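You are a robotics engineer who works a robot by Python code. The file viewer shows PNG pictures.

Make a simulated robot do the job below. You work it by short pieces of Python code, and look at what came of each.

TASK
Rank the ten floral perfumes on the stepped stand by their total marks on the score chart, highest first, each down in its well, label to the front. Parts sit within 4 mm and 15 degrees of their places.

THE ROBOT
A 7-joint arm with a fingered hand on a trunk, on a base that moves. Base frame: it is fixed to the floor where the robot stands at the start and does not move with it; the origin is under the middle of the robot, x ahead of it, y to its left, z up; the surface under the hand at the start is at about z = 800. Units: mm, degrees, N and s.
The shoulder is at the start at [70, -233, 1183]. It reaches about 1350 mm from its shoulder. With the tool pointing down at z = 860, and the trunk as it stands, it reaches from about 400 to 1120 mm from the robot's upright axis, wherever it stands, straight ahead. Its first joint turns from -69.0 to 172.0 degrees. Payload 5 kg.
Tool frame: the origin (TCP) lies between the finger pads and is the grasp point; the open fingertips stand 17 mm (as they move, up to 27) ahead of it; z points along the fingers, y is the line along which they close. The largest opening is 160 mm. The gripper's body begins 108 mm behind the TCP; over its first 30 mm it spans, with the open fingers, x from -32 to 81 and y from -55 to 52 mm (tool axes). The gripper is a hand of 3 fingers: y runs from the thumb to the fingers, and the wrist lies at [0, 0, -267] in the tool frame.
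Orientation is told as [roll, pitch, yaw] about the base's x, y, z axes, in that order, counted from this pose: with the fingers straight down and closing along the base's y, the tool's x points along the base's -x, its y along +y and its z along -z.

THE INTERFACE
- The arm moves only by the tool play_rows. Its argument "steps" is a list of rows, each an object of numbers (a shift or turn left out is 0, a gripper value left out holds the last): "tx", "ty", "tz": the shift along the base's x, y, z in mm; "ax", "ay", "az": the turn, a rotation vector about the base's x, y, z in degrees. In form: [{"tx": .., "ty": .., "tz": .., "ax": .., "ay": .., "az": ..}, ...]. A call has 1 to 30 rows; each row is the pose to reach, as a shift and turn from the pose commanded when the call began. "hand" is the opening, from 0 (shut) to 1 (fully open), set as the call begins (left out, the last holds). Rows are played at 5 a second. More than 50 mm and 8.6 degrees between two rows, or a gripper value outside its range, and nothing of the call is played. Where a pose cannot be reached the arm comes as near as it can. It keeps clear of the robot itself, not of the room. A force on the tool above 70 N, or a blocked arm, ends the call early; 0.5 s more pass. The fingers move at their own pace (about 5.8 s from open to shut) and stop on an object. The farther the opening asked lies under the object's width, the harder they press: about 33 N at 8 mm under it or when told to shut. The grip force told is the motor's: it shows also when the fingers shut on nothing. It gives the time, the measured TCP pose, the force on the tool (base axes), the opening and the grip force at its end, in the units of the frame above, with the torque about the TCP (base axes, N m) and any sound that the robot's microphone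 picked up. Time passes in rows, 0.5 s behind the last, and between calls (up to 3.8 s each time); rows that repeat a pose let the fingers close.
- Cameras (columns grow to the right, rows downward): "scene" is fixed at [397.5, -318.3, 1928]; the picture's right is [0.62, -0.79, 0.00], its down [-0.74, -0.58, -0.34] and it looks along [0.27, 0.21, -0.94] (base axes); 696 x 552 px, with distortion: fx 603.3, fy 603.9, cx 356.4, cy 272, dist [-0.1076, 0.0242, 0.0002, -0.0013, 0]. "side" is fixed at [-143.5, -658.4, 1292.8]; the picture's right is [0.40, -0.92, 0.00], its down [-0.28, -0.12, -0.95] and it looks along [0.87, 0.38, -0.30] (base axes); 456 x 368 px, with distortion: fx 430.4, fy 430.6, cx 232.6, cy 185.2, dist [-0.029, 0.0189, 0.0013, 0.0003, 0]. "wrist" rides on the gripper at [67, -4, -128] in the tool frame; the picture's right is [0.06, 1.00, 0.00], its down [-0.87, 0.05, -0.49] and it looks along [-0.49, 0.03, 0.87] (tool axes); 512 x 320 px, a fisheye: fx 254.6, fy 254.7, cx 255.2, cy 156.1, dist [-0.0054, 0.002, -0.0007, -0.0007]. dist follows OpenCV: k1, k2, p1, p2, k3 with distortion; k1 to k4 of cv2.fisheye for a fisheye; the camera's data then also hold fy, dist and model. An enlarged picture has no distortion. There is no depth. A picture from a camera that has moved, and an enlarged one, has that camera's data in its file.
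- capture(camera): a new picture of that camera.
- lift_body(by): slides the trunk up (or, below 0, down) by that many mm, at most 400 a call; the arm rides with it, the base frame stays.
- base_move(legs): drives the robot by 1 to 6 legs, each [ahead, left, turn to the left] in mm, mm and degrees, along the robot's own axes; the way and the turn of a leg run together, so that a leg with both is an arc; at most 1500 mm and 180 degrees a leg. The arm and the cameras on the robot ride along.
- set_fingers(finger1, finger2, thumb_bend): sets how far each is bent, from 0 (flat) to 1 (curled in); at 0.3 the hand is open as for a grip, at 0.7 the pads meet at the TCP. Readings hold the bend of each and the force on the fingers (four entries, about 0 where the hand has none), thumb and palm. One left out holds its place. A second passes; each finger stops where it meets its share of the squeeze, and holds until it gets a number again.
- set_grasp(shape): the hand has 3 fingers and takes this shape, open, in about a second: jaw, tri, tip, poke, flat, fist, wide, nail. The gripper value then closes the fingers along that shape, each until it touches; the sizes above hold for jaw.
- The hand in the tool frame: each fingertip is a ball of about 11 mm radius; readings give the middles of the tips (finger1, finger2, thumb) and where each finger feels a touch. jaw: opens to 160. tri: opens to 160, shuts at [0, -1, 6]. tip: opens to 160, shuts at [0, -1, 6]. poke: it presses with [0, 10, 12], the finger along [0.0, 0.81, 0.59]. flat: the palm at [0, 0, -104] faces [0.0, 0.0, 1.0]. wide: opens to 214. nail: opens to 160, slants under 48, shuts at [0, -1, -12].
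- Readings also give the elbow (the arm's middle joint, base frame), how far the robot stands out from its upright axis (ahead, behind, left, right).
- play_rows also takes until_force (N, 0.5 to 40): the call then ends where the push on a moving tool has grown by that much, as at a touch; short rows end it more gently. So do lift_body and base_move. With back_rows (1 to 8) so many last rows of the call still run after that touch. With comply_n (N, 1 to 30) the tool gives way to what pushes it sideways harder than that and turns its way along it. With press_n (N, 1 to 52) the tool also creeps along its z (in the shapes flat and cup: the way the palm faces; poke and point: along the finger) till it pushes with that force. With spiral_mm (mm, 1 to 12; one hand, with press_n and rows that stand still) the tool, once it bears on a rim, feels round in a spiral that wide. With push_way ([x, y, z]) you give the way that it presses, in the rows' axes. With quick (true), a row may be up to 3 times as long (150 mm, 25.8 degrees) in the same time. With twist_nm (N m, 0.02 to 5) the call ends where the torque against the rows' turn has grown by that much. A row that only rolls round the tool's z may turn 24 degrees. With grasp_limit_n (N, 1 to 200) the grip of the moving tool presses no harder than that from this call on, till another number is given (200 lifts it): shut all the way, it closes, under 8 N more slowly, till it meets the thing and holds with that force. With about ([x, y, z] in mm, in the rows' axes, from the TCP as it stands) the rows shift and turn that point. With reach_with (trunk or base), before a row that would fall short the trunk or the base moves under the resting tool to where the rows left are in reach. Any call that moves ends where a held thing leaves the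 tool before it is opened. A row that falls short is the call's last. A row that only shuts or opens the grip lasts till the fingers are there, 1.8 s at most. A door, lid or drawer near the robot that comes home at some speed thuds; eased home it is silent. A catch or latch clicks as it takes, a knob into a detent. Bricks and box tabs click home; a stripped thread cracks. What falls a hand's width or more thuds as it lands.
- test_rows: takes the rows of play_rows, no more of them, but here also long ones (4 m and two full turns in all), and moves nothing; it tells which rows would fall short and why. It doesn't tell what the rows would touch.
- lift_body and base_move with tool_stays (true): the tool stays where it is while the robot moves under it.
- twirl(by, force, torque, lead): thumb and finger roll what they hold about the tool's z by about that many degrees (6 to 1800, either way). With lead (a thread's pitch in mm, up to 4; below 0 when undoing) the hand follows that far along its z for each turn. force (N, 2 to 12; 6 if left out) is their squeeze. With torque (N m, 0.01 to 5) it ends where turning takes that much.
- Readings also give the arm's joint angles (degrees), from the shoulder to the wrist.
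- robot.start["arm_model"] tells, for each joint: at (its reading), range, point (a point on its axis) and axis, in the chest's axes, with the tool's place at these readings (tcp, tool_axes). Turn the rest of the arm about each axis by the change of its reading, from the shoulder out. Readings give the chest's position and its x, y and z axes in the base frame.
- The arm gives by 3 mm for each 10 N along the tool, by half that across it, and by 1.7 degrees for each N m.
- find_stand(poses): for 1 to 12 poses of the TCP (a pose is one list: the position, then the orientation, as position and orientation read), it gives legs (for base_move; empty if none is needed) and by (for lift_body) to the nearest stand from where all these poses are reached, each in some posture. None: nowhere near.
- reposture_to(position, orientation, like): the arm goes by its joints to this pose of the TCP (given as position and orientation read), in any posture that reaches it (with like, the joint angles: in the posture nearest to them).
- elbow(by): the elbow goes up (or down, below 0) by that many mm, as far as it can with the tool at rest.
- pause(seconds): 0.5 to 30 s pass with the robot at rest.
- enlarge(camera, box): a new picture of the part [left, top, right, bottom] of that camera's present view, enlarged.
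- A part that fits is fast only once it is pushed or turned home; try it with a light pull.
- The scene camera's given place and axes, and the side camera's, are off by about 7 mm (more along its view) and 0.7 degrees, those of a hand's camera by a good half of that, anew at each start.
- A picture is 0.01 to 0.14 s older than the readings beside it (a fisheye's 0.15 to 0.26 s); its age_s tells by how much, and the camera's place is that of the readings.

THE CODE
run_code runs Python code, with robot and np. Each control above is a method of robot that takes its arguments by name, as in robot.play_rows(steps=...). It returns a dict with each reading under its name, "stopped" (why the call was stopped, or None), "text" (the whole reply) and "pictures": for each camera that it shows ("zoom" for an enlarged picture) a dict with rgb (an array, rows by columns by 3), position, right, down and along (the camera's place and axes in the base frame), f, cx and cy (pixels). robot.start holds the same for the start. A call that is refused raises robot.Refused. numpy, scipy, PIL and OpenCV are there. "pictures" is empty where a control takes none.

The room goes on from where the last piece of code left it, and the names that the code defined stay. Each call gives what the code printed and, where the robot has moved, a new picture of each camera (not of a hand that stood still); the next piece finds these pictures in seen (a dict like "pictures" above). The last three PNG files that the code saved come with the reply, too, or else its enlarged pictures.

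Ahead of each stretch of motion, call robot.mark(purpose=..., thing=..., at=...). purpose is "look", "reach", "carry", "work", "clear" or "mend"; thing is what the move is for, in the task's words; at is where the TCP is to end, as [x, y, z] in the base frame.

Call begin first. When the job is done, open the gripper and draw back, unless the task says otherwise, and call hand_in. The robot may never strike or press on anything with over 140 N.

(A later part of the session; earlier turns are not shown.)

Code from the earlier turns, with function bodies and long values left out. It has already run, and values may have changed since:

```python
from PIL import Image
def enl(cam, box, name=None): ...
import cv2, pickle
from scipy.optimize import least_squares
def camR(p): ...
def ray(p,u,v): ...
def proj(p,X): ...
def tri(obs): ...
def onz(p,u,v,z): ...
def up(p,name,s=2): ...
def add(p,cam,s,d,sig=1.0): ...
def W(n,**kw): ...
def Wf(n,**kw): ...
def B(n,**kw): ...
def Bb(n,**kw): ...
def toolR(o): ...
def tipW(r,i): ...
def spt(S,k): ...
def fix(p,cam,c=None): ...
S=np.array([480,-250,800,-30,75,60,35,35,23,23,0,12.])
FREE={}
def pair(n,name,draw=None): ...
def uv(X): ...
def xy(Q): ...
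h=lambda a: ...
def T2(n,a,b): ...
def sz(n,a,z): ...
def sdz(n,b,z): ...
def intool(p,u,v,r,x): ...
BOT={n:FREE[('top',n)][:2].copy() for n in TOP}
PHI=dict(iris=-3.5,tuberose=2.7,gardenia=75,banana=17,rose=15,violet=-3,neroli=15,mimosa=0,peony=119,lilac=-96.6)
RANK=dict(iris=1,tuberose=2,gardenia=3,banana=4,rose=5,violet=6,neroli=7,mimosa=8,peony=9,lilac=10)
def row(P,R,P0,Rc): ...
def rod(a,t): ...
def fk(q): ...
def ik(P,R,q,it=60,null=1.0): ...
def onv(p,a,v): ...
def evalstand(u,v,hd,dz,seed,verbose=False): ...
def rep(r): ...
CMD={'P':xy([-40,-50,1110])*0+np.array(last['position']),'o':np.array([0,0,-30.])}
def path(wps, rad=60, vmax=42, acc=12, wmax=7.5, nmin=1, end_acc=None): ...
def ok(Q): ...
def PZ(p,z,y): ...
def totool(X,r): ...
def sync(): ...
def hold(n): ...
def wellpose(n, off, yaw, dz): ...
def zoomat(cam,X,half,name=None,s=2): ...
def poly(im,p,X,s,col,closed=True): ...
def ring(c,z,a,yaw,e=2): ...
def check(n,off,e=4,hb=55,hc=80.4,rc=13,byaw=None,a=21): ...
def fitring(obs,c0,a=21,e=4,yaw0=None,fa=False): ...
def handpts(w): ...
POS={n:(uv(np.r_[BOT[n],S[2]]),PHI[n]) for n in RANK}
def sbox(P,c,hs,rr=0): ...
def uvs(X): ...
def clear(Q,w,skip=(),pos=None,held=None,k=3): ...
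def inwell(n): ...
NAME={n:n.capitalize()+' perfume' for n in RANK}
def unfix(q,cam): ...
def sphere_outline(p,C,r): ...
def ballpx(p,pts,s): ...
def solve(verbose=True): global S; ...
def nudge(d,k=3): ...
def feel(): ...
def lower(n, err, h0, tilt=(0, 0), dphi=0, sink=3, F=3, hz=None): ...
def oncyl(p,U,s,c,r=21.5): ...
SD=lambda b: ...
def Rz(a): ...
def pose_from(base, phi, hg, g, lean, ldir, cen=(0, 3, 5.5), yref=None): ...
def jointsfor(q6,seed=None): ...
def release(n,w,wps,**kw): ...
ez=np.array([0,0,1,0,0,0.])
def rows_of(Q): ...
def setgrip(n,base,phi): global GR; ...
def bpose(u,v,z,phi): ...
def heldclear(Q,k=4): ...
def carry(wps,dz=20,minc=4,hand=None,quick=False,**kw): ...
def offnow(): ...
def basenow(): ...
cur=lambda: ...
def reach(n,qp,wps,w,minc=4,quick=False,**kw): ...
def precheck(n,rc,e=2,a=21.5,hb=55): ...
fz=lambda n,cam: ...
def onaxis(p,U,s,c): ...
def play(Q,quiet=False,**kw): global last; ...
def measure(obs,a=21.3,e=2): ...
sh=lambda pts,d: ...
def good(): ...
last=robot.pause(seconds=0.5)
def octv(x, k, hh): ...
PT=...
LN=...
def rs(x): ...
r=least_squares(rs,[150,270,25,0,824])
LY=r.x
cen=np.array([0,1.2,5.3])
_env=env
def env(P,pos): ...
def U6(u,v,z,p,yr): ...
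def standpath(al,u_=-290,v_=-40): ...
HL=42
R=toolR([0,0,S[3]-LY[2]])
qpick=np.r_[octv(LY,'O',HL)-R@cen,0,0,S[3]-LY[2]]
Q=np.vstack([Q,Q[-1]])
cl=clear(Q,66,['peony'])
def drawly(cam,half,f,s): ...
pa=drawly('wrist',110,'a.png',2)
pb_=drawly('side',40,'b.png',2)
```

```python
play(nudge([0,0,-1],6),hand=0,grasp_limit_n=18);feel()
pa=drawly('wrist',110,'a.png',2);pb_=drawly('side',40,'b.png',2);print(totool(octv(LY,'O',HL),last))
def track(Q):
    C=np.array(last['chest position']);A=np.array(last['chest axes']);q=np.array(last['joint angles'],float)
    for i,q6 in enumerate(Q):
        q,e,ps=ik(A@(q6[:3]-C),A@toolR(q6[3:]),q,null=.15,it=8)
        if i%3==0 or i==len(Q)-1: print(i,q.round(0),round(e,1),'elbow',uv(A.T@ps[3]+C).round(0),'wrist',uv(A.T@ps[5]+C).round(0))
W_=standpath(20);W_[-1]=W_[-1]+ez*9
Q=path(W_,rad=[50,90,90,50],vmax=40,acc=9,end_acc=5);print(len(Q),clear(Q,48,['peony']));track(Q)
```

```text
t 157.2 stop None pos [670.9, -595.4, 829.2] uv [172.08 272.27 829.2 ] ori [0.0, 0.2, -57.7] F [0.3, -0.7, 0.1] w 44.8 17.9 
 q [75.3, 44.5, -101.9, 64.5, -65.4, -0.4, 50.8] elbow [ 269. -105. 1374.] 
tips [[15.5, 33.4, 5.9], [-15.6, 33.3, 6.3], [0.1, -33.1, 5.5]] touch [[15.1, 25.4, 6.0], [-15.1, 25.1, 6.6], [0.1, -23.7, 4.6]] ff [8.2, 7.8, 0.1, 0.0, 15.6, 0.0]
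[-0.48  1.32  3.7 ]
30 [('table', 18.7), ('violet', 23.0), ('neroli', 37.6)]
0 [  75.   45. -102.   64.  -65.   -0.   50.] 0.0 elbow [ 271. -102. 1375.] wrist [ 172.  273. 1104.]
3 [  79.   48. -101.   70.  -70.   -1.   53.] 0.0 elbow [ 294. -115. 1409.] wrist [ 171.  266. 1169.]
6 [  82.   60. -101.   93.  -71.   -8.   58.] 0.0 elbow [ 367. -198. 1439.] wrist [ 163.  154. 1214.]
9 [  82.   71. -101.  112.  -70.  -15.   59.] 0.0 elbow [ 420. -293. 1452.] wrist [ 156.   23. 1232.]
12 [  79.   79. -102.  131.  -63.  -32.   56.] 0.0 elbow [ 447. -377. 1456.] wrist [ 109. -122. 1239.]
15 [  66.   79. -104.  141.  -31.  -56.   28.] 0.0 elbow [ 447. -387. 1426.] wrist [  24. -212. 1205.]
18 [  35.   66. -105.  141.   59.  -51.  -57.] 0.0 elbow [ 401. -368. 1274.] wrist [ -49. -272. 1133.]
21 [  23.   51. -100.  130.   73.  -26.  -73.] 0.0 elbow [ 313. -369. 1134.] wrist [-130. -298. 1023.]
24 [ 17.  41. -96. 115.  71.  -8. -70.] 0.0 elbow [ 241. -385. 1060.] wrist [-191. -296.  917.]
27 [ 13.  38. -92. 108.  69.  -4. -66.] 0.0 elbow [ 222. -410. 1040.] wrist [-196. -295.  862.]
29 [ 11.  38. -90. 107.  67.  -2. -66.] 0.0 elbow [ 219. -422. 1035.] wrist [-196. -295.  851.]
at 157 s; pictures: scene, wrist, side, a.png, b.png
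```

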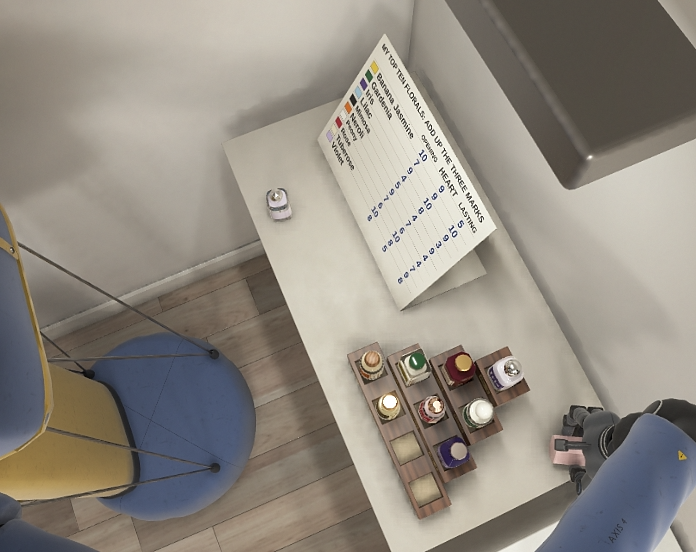

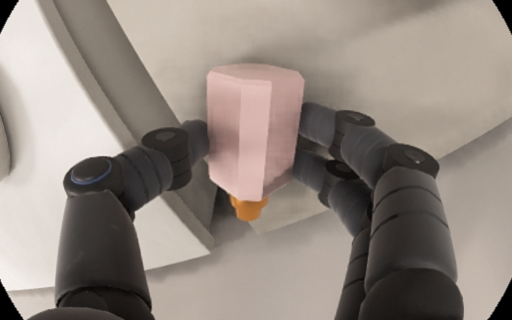

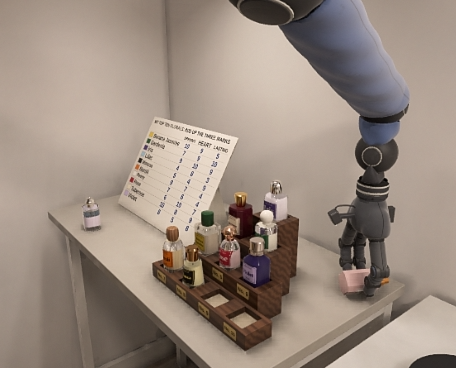

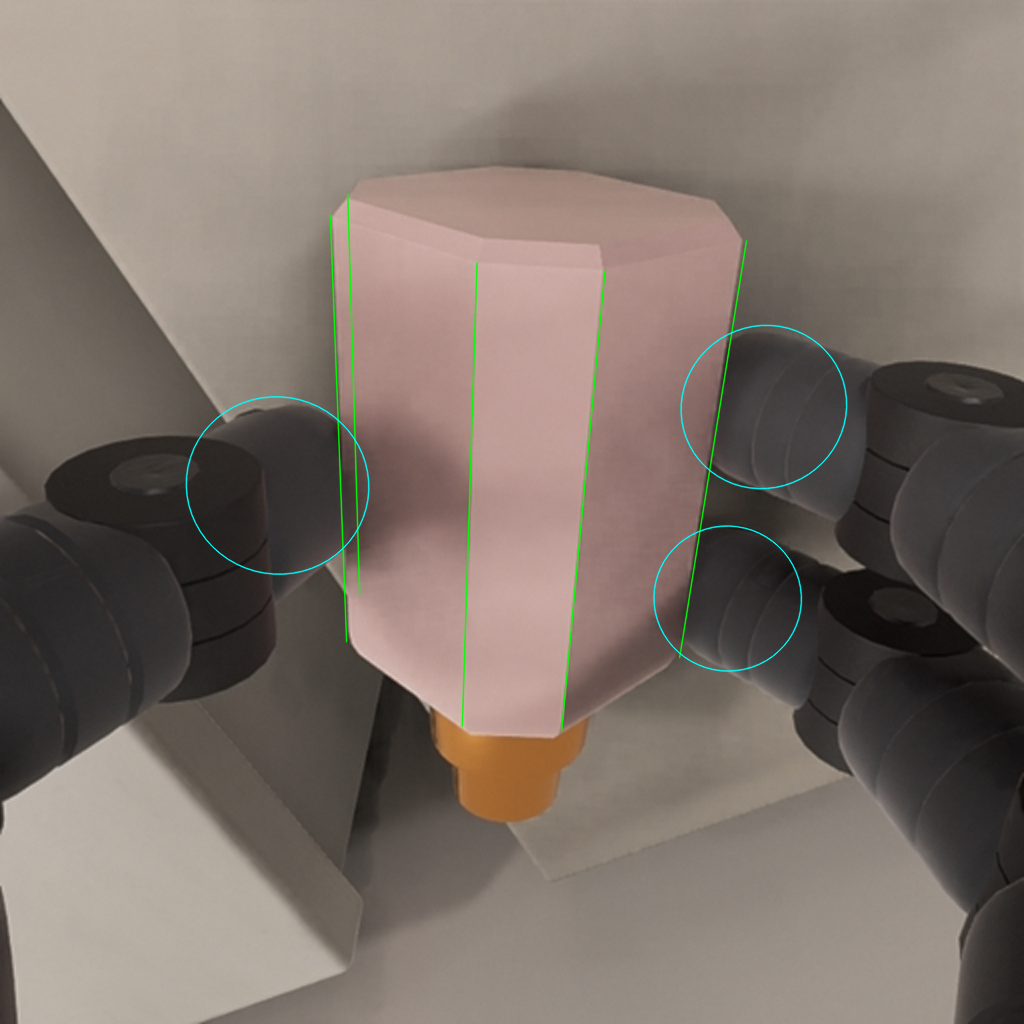

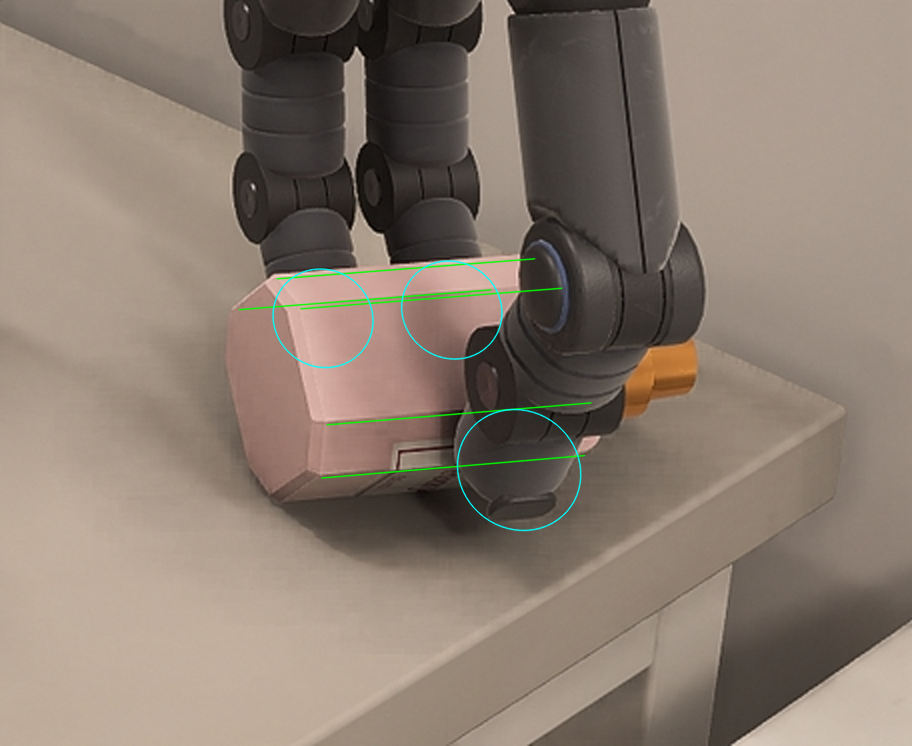

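```python
al=30;o=[0,-90,S[3]+al];bt=totool(octv(LY,'O',0),last);print(bt)
qs=np.r_[xy([-290,-25,S[2]])-toolR(o)@bt,o]
W_=[U6(171,262,925,0,-30),U6(150,-20,992,0,-12),U6(-225,-15,975,-14,25),qs+ez*32,qs+ez*9]
Q=path(W_,rad=[50,100,80,20],vmax=46,wmax=8.3,acc=10,end_acc=5);Q=np.vstack([Q,Q[-1]]);print(len(Q),clear(Q,48,['peony'],k=5),clear(qs,66,['peony']));track(Q)
L=np.array([[bt[0]-hh,bt[1]+r_*np.cos(a),bt[2]+r_*np.sin(a)] for hh,r_ in((0,25),(30,25),(68,25),(98,10)) for a in np.arange(0,6.28,.5)]);best={}
for q in Q[2:]:
    for m_,d in env(uvs(q[:3]+L@toolR(q[3:]).T),{k:v for k,v in POS.items() if k!='peony'}).items(): best[m_]=min(best.get(m_,1e9),d.min())
print(sorted([(round(float(v)),k) for k,v in best.items()])[:5]);print(ok(Q[-30:]))
```

```text
[41.52  1.45  3.84]
32 [('table', 18.2), ('violet', 19.7), ('step0', 34.7), ('gardenia', 37.5), ('neroli', 39.5)] [('table', 9.5), ('step0', 29.1), ('neroli', 56.3)]
0 [  75.   45. -102.   64.  -65.   -0.   50.] 0.0 elbow [ 272. -102. 1375.] wrist [ 172.  272. 1104.]
3 [  80.   49. -100.   73.  -71.   -1.   54.] 0.0 elbow [ 305. -125. 1415.] wrist [ 170.  254. 1179.]
6 [  83.   62. -101.   97.  -73.   -6.   56.] 0.0 elbow [ 379. -215. 1445.] wrist [ 161.  127. 1224.]
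9 [  84.   70. -102.  118.  -74.  -11.   57.] 0.0 elbow [ 418. -288. 1459.] wrist [ 123.   -2. 1252.]
12 [  83.   61. -103.  128.  -74.  -20.   61.] 0.0 elbow [ 376. -211. 1446.] wrist [  -8.  -45. 1250.]
15 [  82.   47. -104.  130.  -72.  -27.   63.] 0.0 elbow [ 290. -108. 1427.] wrist [-132.  -65. 1240.]
18 [  73.   45. -105.  134.  -55.  -53.   46.] 0.0 elbow [ 275. -112. 1355.] wrist [-179. -138. 1184.]
21 [  43.   52. -107.  131.   40.  -50.  -48.] 0.0 elbow [ 323. -264. 1211.] wrist [-157. -215. 1073.]
24 [  31.   48. -106.  120.   59.  -22.  -61.] 0.0 elbow [ 293. -314. 1138.] wrist [-150. -251.  959.]
27 [  24.   44. -102.  110.   63.   -5.  -59.] 0.0 elbow [ 265. -341. 1096.] wrist [-153. -258.  883.]
30 [ 21.  42. -99. 106.  62.  -1. -58.] 0.0 elbow [ 253. -360. 1078.] wrist [-154. -259.  851.]
31 [ 20.  42. -98. 106.  62.  -1. -58.] 0.0 elbow [ 254. -365. 1077.] wrist [-154. -259.  851.]
[(9, 'table'), (28, 'banana'), (31, 'violet'), (33, 'rose'), (34, 'neroli')]
True
at 157 s; pictures: scene, wrist, side
```

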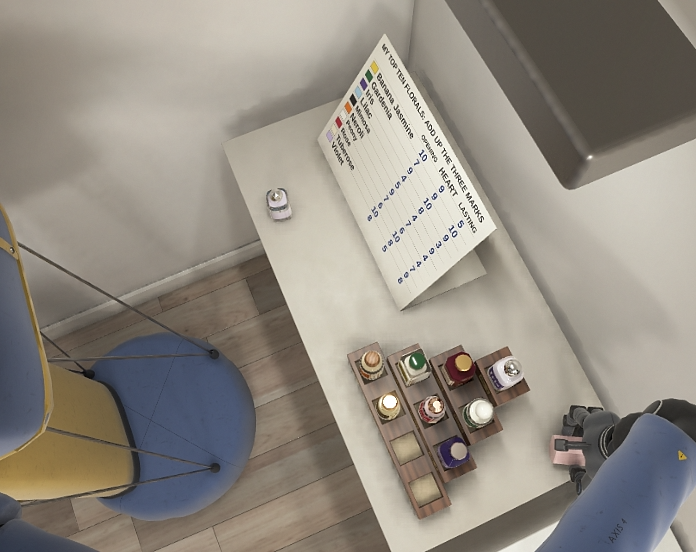

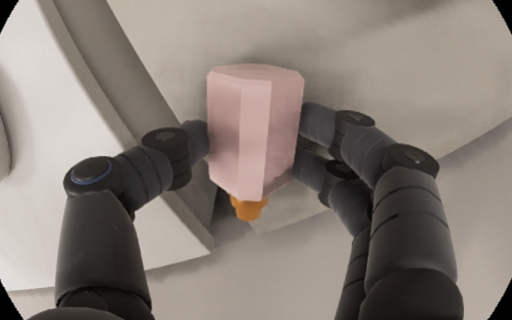

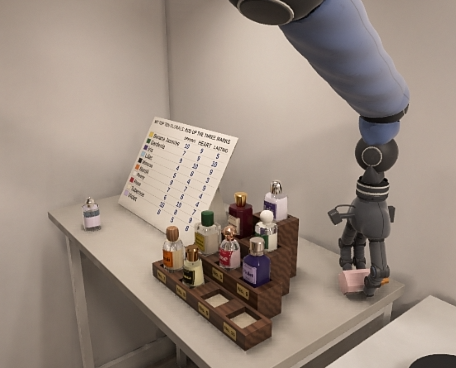

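```python
robot.mark(purpose='mend',thing=NAME['peony'],at=[float(a) for a in qs[:3]])
Q=path([U6(171,262,930,0,-30),U6(155,-25,998,0,-12),U6(-255,-20,970,-14,25)],rad=[50,90],vmax=42,acc=9);print(len(Q),clear(Q,48,['peony']))
play(Q);feel()
if not last['stopped'] and last['grip_width']>43:
    Q=path([qs+ez*50,qs+ez*10],rad=[25],vmax=30,wmax=5.5,acc=8,end_acc=4);Q=np.vstack([Q,Q[-1]]);print(len(Q),clear(Q,48,['peony']))
    if ok(Q): play(Q);feel()
def inhand(cam,half,f,s):
    R=toolR(last['orientation']);B0=np.array(last['position'])+R@bt
    p=zoomat(cam,B0+[0,0,45],half);im=cv2.resize(p['rgb'],None,fx=s,fy=s,interpolation=cv2.INTER_CUBIC)
    for hh,r_,col in((B0[2],25,(0,255,0)),(B0[2]+97.7,8,(255,0,255)),(S[2],25,(255,0,0))): poly(im,p,ring(B0,hh,r_,0),s,col)
    Image.fromarray(im).save(f);return p
pa=inhand('wrist',120,'a.png',2);pb_=inhand('side',40,'b.png',2);pc_=inhand('scene',35,'c.png',1)
print(uv(np.array(last['position'])+toolR(last['orientation'])@bt),toolR(last['orientation'])[:,0]*57.3)
```

```text
23 [('table', 18.7), ('violet', 26.3), ('neroli', 39.1)]
t 162.1 stop None pos [613.1, -79.7, 967.8] uv [-256.87  -19.78  967.8 ] ori [0.3, -13.7, -2.6] F [0.4, 0.0, -2.3] w 44.7 17.8 
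 q [82.4, 34.5, -106.1, 128.9, -71.8, -30.3, 65.5] elbow [ 189.  -37. 1413.] 
tips [[15.5, 33.4, 5.9], [-15.6, 33.3, 6.3], [0.1, -33.1, 5.5]] touch [[15.5, 25.2, 6.2], [-14.8, 24.5, 5.9], [-0.2, -23.7, 4.8]] ff [8.0, 7.9, 0.1, 0.1, 15.9, 0.1]
22 [('table', 19.2), ('step0', 35.0), ('neroli', 58.6)]
t 166.9 stop None pos [620.6, -47.7, 850.5] uv [-288.67  -28.1   850.5 ] ori [-25.8, -89.7, 27.7] F [-0.3, 0.9, -2.4] w 44.7 17.9 
 q [26.4, 41.3, -106.4, 106.0, 67.4, -4.2, -57.5] elbow [ 244. -327. 1084.] 
tips [[15.5, 33.4, 5.9], [-15.6, 33.3, 6.3], [0.1, -33.1, 5.5]] touch [[15.3, 25.0, 6.3], [-14.9, 25.4, 5.6], [-0.3, -24.0, 5.4]] ff [8.7, 7.8, 0.0, 0.0, 16.6, 0.1]
[-291.66  -25.6   808.96] [ -0.27  -0.14 -57.3 ]
at 167 s; pictures: scene, wrist, side, a.png, b.png, c.png
```

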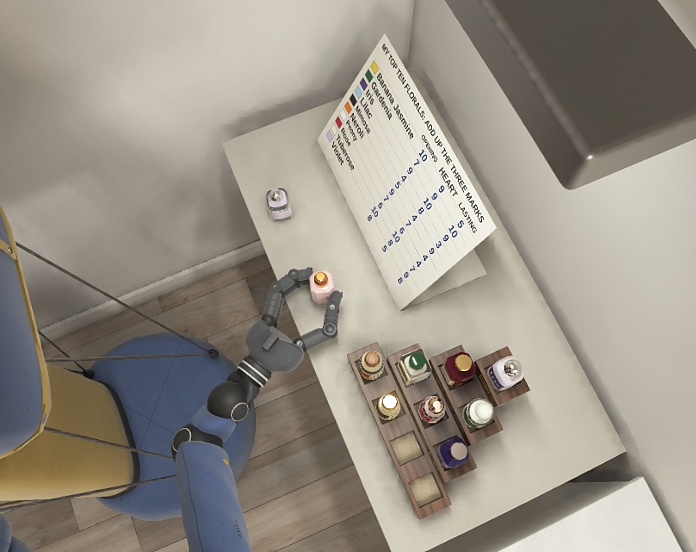

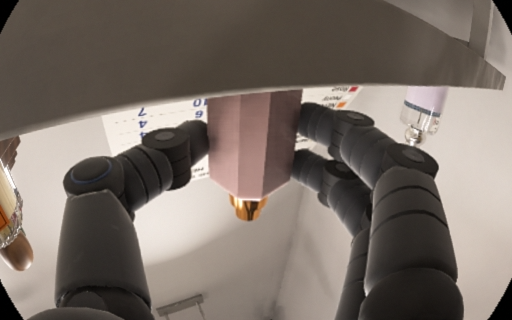

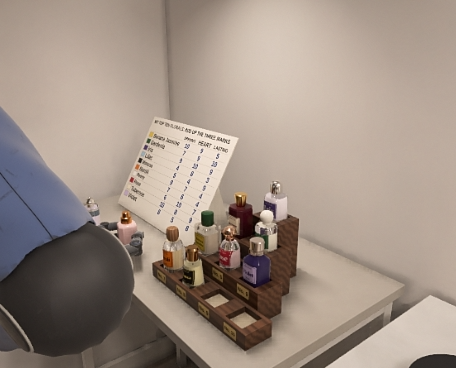

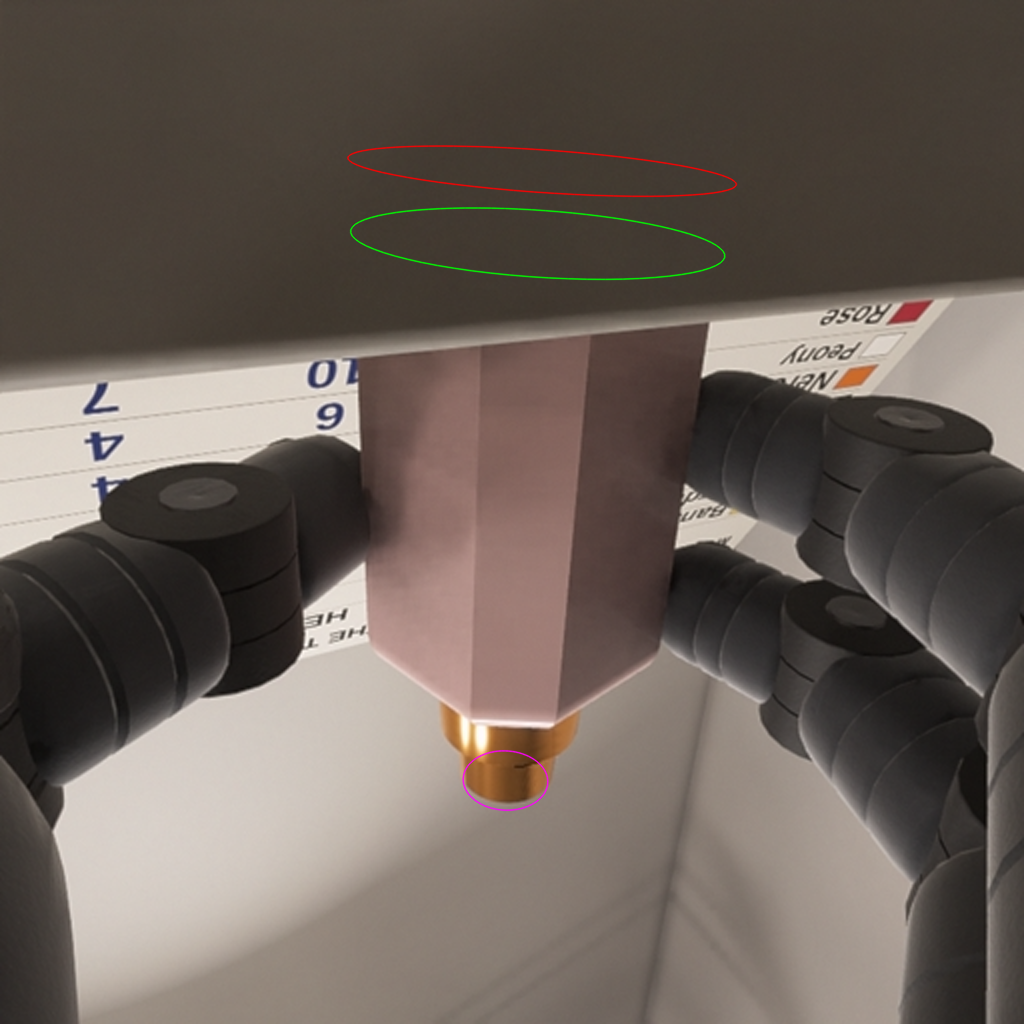

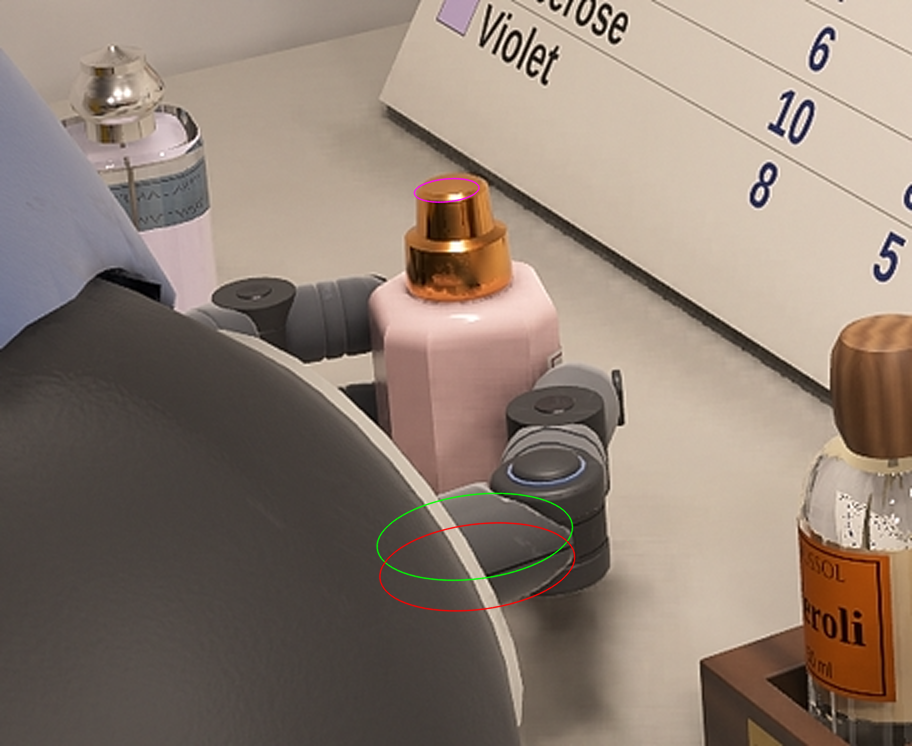

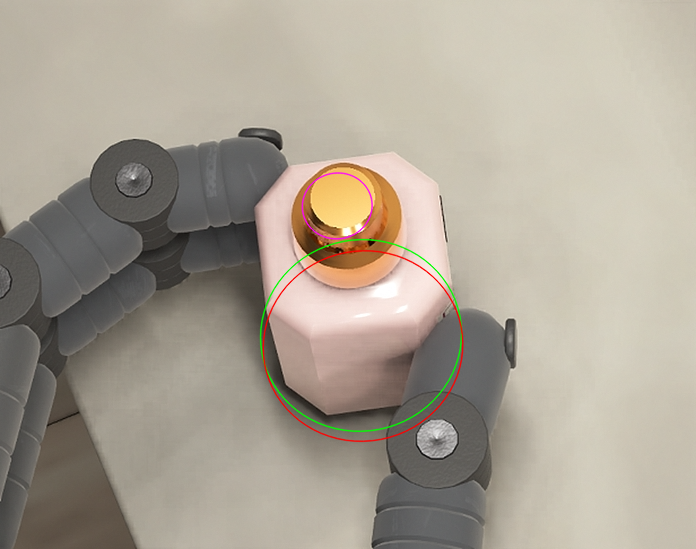

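```python
r_h=last;pf=zoomat('scene',np.array(last['position'])-toolR(last['orientation'])[:,2]*40,48,'a.png',1.5) if False else None
pf=zoomat('scene',np.array(last['position'])-toolR(last['orientation'])[:,2]*35,48);up(pf,'a.png',2)
play(np.array([cur()-ez*z for z in(3,6,8,10,12,14)]),until_force=3);feel()
print(uv(np.array(last['position'])+toolR(last['orientation'])@bt))
pb_=inhand('side',40,'b.png',2)
```

```text
t 168.7 stop stopped in row 6: the force on the tool changed by as much as was asked; the commanded pose now lies on the row's line, as far along as the tool got pos [620.0, -47.6, 840.9] uv [-288.48  -28.67  840.9 ] ori [-20.9, -89.7, 22.8] F [0.1, 0.0, 0.7] w 44.7 18.3 
 q [25.8, 40.8, -106.1, 104.5, 67.4, -3.6, -56.7] elbow [ 239. -325. 1081.] 
tips [[15.5, 33.4, 5.9], [-15.6, 33.3, 6.3], [0.1, -33.1, 5.5]] touch [[15.0, 25.0, 6.0], [-14.7, 25.4, 5.8], [0.4, -24.1, 4.7]] ff [8.8, 8.0, 0.1, 0.0, 16.8, 0.0]
[-291.48  -26.2   799.36]
at 169 s; pictures: scene, wrist, side, a.png, b.png
```

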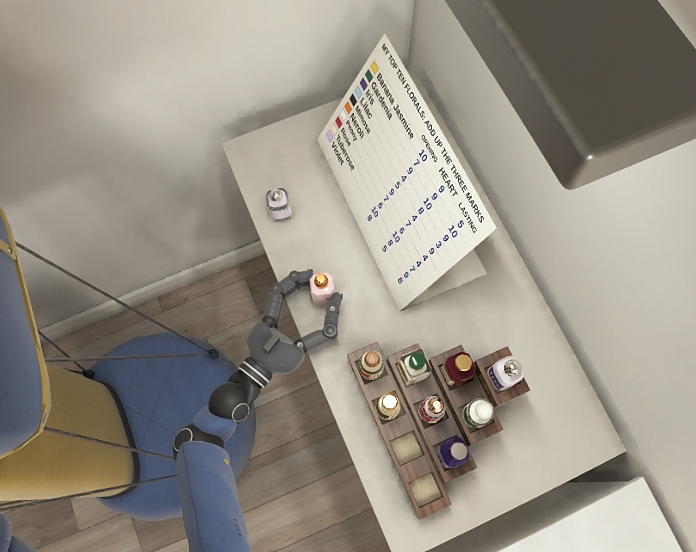

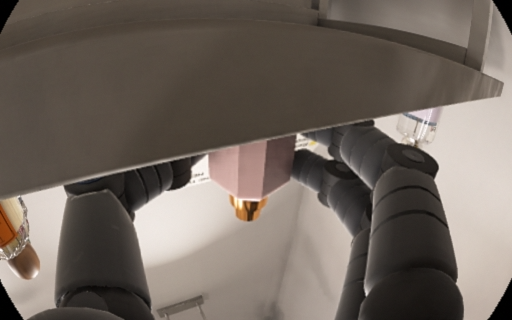

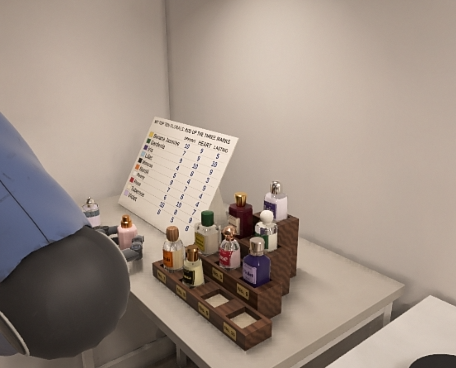

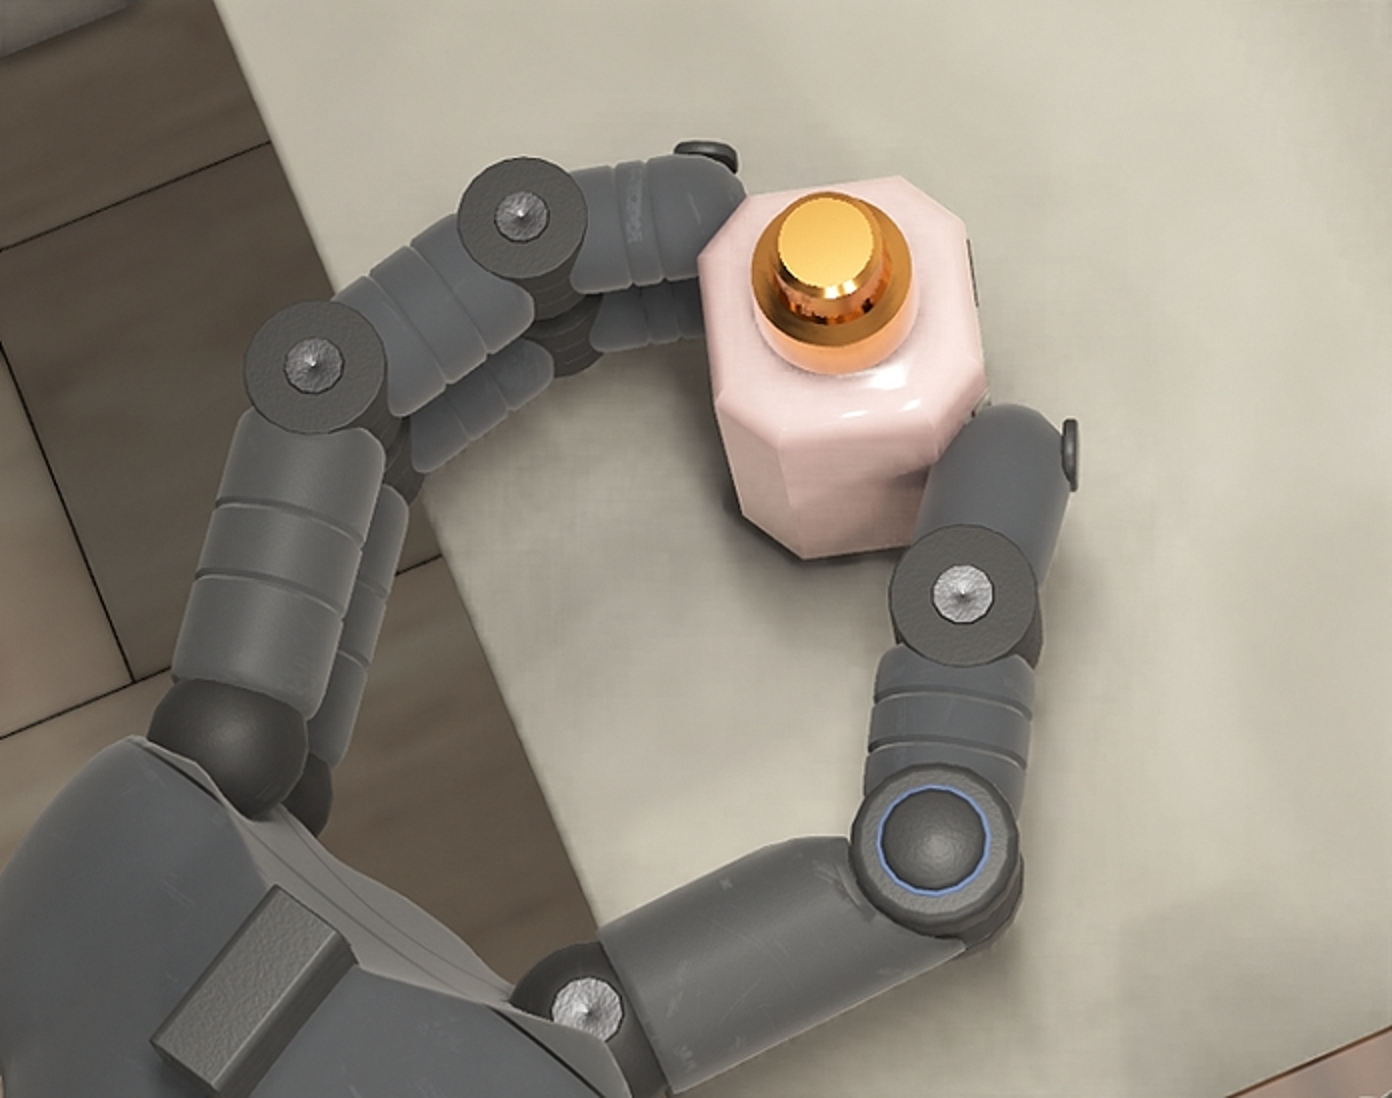

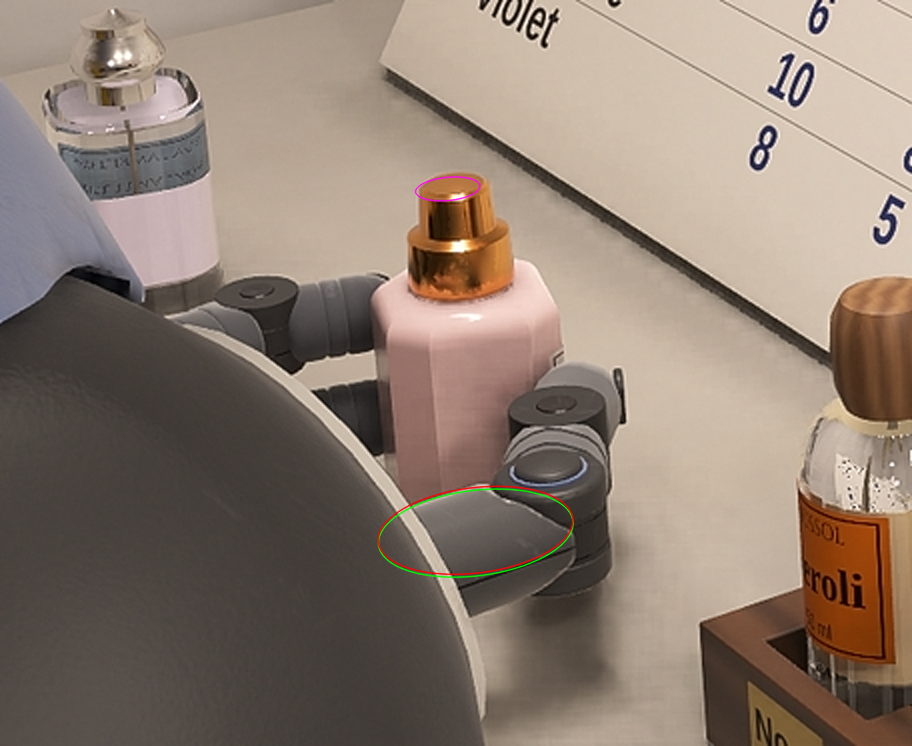

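```python
for nm,a,x_ in[('f distal',(521,216),-28),('edge',(457,216),-27),('f mid',(314,366),-28.5),('edge',(244,366),-28),('th distal',(962,594),-14),('edge',(1036,594),-13),('th mid',(934,840),-17),('edge',(1018,850),-14),('cap top',(826,241),-56.2),('f nail',(680,146),-18),('th nail',(1079,488),-4)]:
    print(nm,intool(pf,*h(a),r_h,x_))
def standview(f='a.png',s=2):
    p=fix(enl('scene',[340,335,540,520]),'scene');im=cv2.resize(p['rgb'],None,fx=s,fy=s,interpolation=cv2.INTER_CUBIC)
    for m_ in RANK:
        w=spt(S,('f',RANK[m_],'C'));ht={'iris':80.3,'gardenia':75.6}.get(m_) or FREE[('top',m_)][2]-S[2]
        poly(im,p,ring(w,w[2]+ht,RT[m_],0),s,(255,0,255))
    Image.fromarray(im).save(f);return p
RT=dict(iris=13,gardenia=13.4,tuberose=11.5,banana=13,rose=6,violet=12,neroli=10.3,mimosa=10.5,peony=7.5,lilac=8.8)
sv=standview()
ppe=zoomat('scene',xy([-291,-26,850]),28,'b.png',2)
```

```text
f distal [-28.    51.34 -13.35]
edge [-27.    59.97 -19.34]
f mid [-28.5   61.81 -53.34]
edge [-28.    70.99 -59.97]
th distal [-14.   -41.86 -18.26]
edge [-13.   -51.21 -10.92]
th mid [-17.   -63.7  -53.78]
edge [-14.   -74.82 -46.55]
cap top [-56.2    1.57   5.89]
f nail [-18.    41.11  13.99]
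th nail [ -4.   -44.05   9.61]
at 169 s; pictures: a.png, b.png
```

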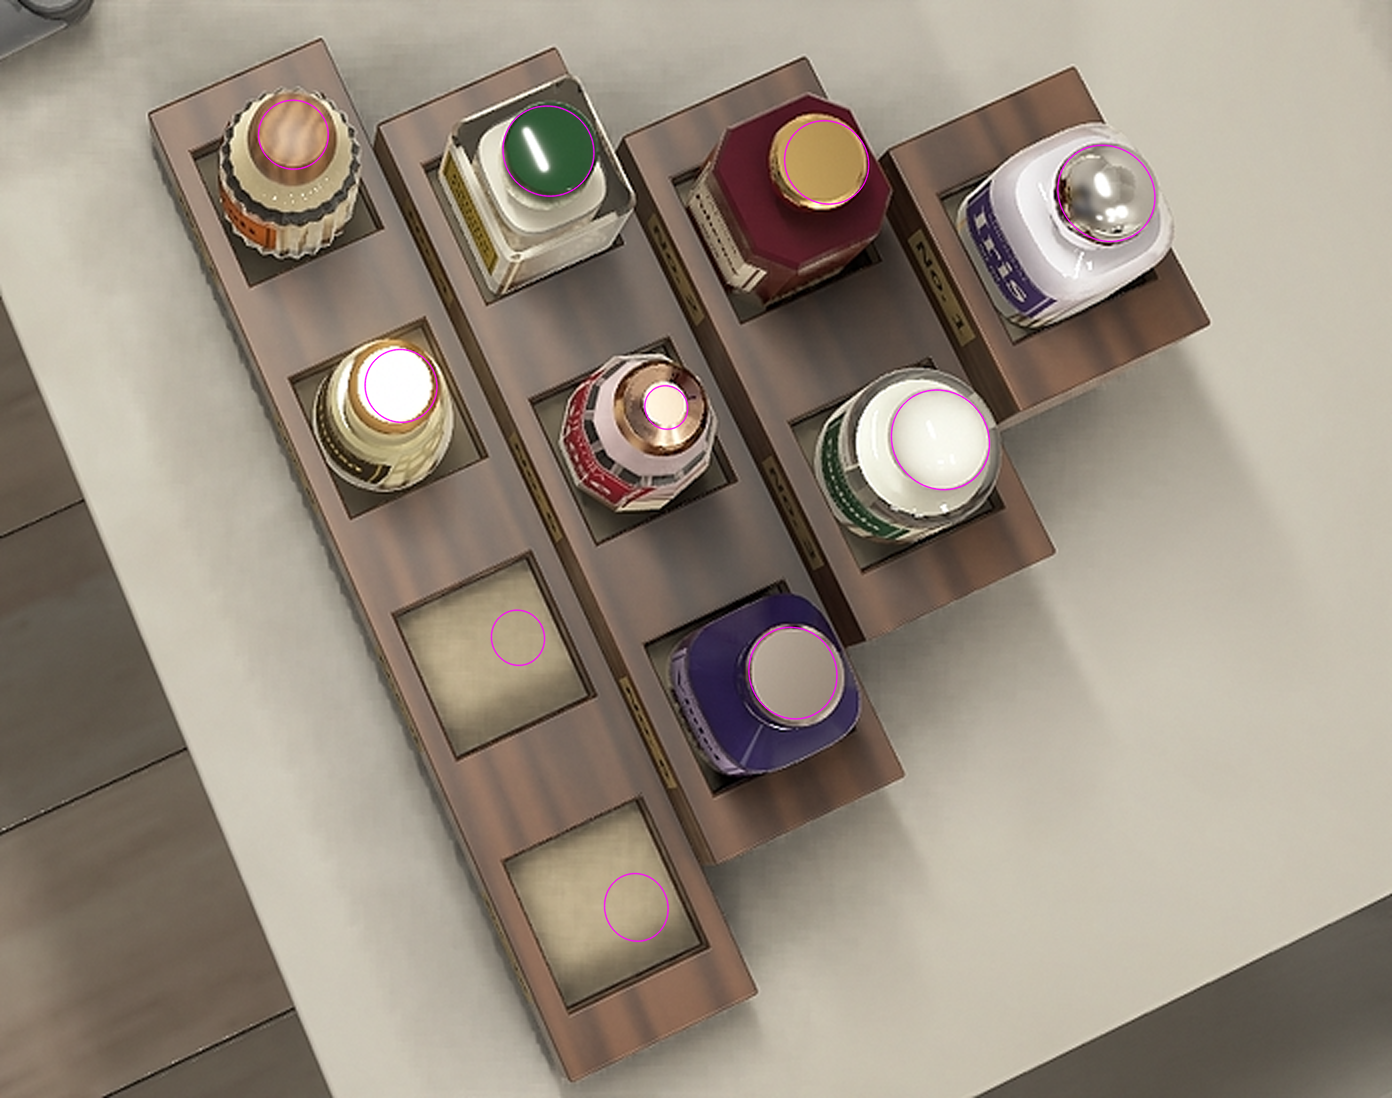

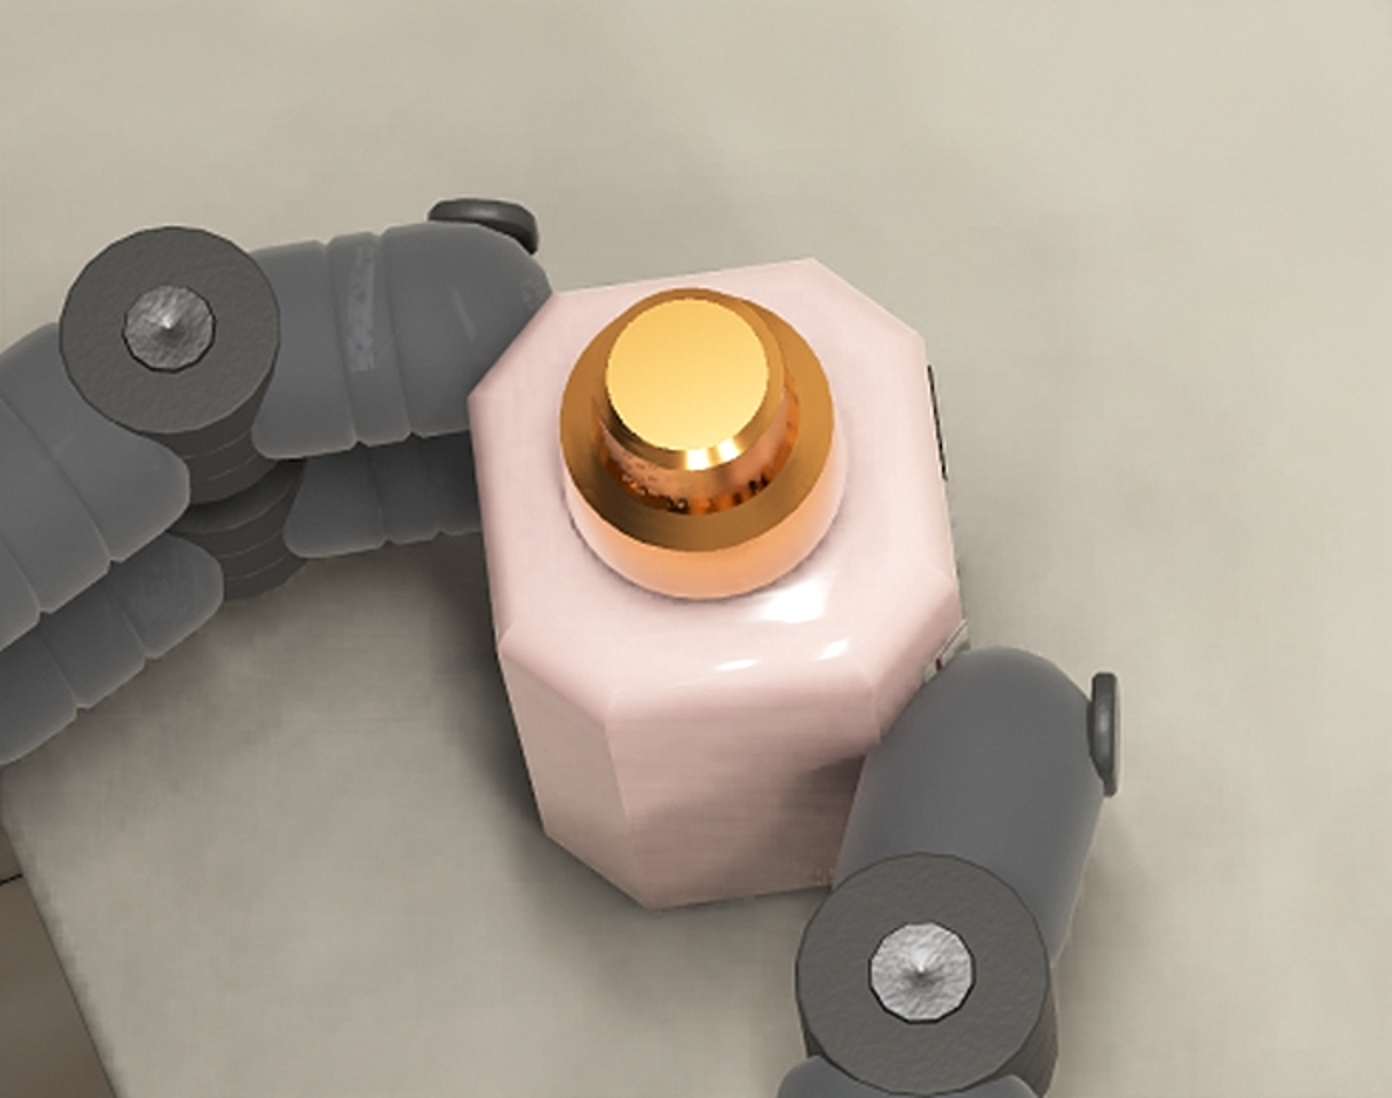

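```python
n='peony';top=onz(ppe,*h((688,374)),S[2]+97.7);FREE[('top',n)]=top;BOT[n]=top[:2].copy()
e1=[uv(onz(ppe,*h(a),S[2]+63)) for a in[(552,293),(810,257),(468,400),(499,658)]]
f1=np.degrees(np.arctan2((e1[1]-e1[0])[0],-(e1[1]-e1[0])[1]));f2=np.degrees(np.arctan2((e1[3]-e1[2])[0],-(e1[3]-e1[2])[1]))+90
print(uv(top),f1,f2);PHI[n]=(f1+f2)/2;b=np.r_[BOT[n],S[2]];POS[n]=(uv(b),PHI[n])
qp=pose_from(b,PHI[n],57,0,3,0,(0,1.3,5.5));print(qp)
Q=np.vstack([hold(1),path([cur()+ez*85,U6(-290,-27,965,0,55)],rad=[30],vmax=30,wmax=6,acc=8)]);print(len(Q),clear(Q,64,[n]));track(Q)
Q2=[qp+ez*90,qp]
robot.mark(purpose='mend',thing=NAME[n],at=[float(a) for a in Q[-1][:3]])
if len(Q)<=28 and ok(np.vstack([Q,Q2])): play(Q,hand=66/160)
ppe=zoomat('side',top-[0,0,45],28,'a.png',2)
```

```text
[-292.37  -23.76  897.88] 164.88431506382463 164.46374129274813
[627.24 -45.3  862.6    3.     0.   136.82]
23 [('table', 8.7), ('step0', 29.2), ('neroli', 56.5)]
0 [  25.   41. -105.  104.   66.   -2.  -56.] 0.0 elbow [ 244. -335. 1082.] wrist [-153. -259.  841.]
3 [  23.   44. -101.  109.   63.   -3.  -59.] 0.0 elbow [ 262. -350. 1091.] wrist [-153. -259.  877.]
6 [ 27.  50. -98. 122.  53. -16. -62.] 0.0 elbow [ 306. -344. 1138.] wrist [-145. -249.  976.]
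9 [ 35.  54. -97. 130.  32. -36. -52.] 0.0 elbow [ 336. -314. 1196.] wrist [-143. -216. 1058.]
12 [ 50.  55. -95. 133.  -8. -48. -20.] 0.0 elbow [ 338. -245. 1260.] wrist [-159. -170. 1130.]
15 [ 66.  46. -95. 131. -52. -42.  19.] 0.0 elbow [ 277. -134. 1315.] wrist [-194. -116. 1185.]
18 [ 76.  35. -98. 126. -73. -26.  35.] 0.0 elbow [ 193.  -49. 1366.] wrist [-245.  -62. 1220.]
21 [  82.   28. -103.  121.  -78.  -15.   37.] 0.0 elbow [ 130.   -6. 1411.] wrist [-287.  -29. 1231.]
22 [  83.   27. -105.  120.  -78.  -14.   37.] 0.0 elbow [ 123.   -1. 1421.] wrist [-290.  -27. 1232.]
t 174.6 stop None pos [622.9, -45.7, 965.0] uv [-291.51  -27.    965.  ] ori [0.1, 0.1, 27.4] F [-1.0, 0.1, -0.4] w 65.7 0.0 
 q [90.5, 24.1, -113.5, 121.1, -69.7, -11.5, 39.5] elbow [ 101.   12. 1478.]
at 175 s; pictures: scene, wrist, side, a.png
```

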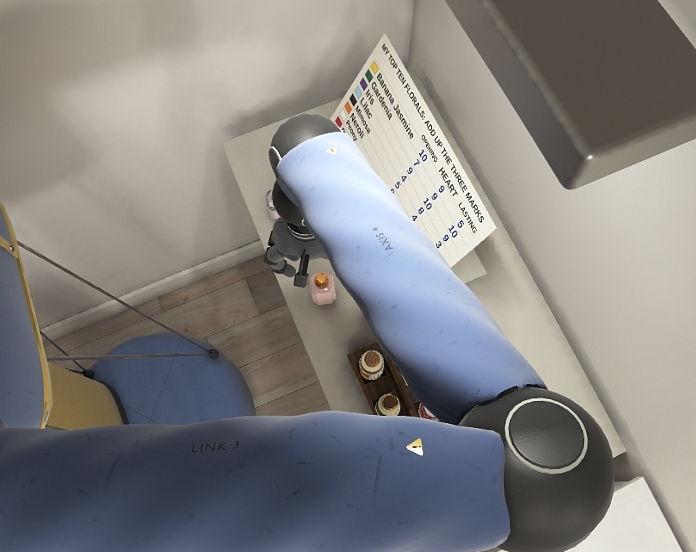

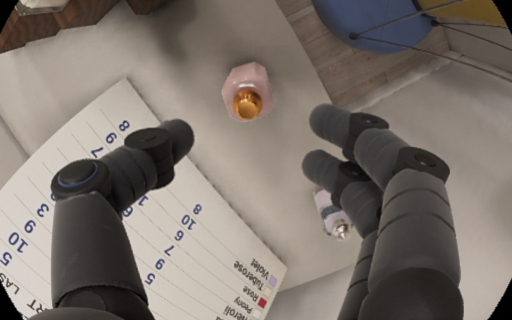

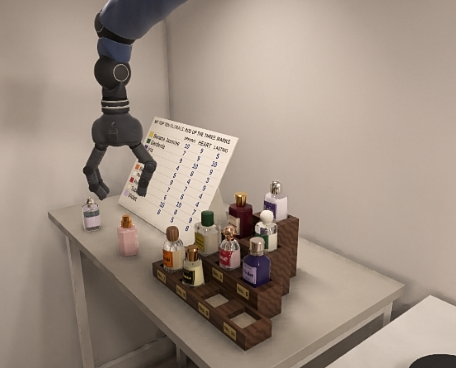

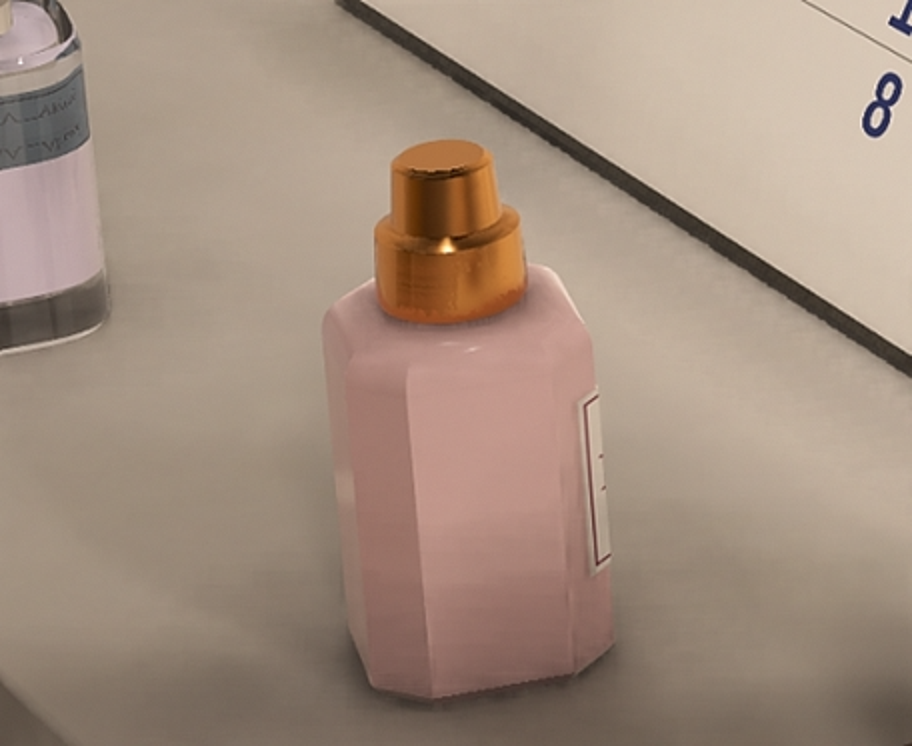

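```python
print((proj(ppe,top)+.5)*2-.5)
Q=path([qp+ez*80,qp],rad=[35],end_acc=5,wmax=8.2);Q=np.vstack([Q,Q[-1]]);cl=clear(Q,60,[n]);print(len(Q),cl,clear(Q,57,pos={n:POS[n]}))
robot.mark(purpose='mend',thing=NAME[n],at=[float(a) for a in qp[:3]])
if cl[0][1]>6 and ok(Q): play(Q,hand=58/160);pc=precheck(n,7.5,e=4.5);print(CMD['P']-last['position'])
```

```text
[[439.76 153.56]]
22 [('table', 42.2), ('step0', 79.1), ('neroli', 85.6)] [('peony', 5.9), ('table', 42.3), ('step0', 79.9)]
t 179.1 stop None pos [628.0, -42.6, 861.0] uv [-296.63  -23.94  861.  ] ori [3.1, 0.1, 137.1] F [-0.7, 0.6, -0.5] w 56.9 0.0 
 q [88.9, 16.7, -125.6, 113.0, -59.9, -13.7, -71.9] elbow [  33.   31. 1457.] 
top in tool [  1.34   6.07 -36.6 ]
[-0.76 -2.7   1.6 ]
at 179 s; pictures: scene, wrist, side, a.png, b.png
```

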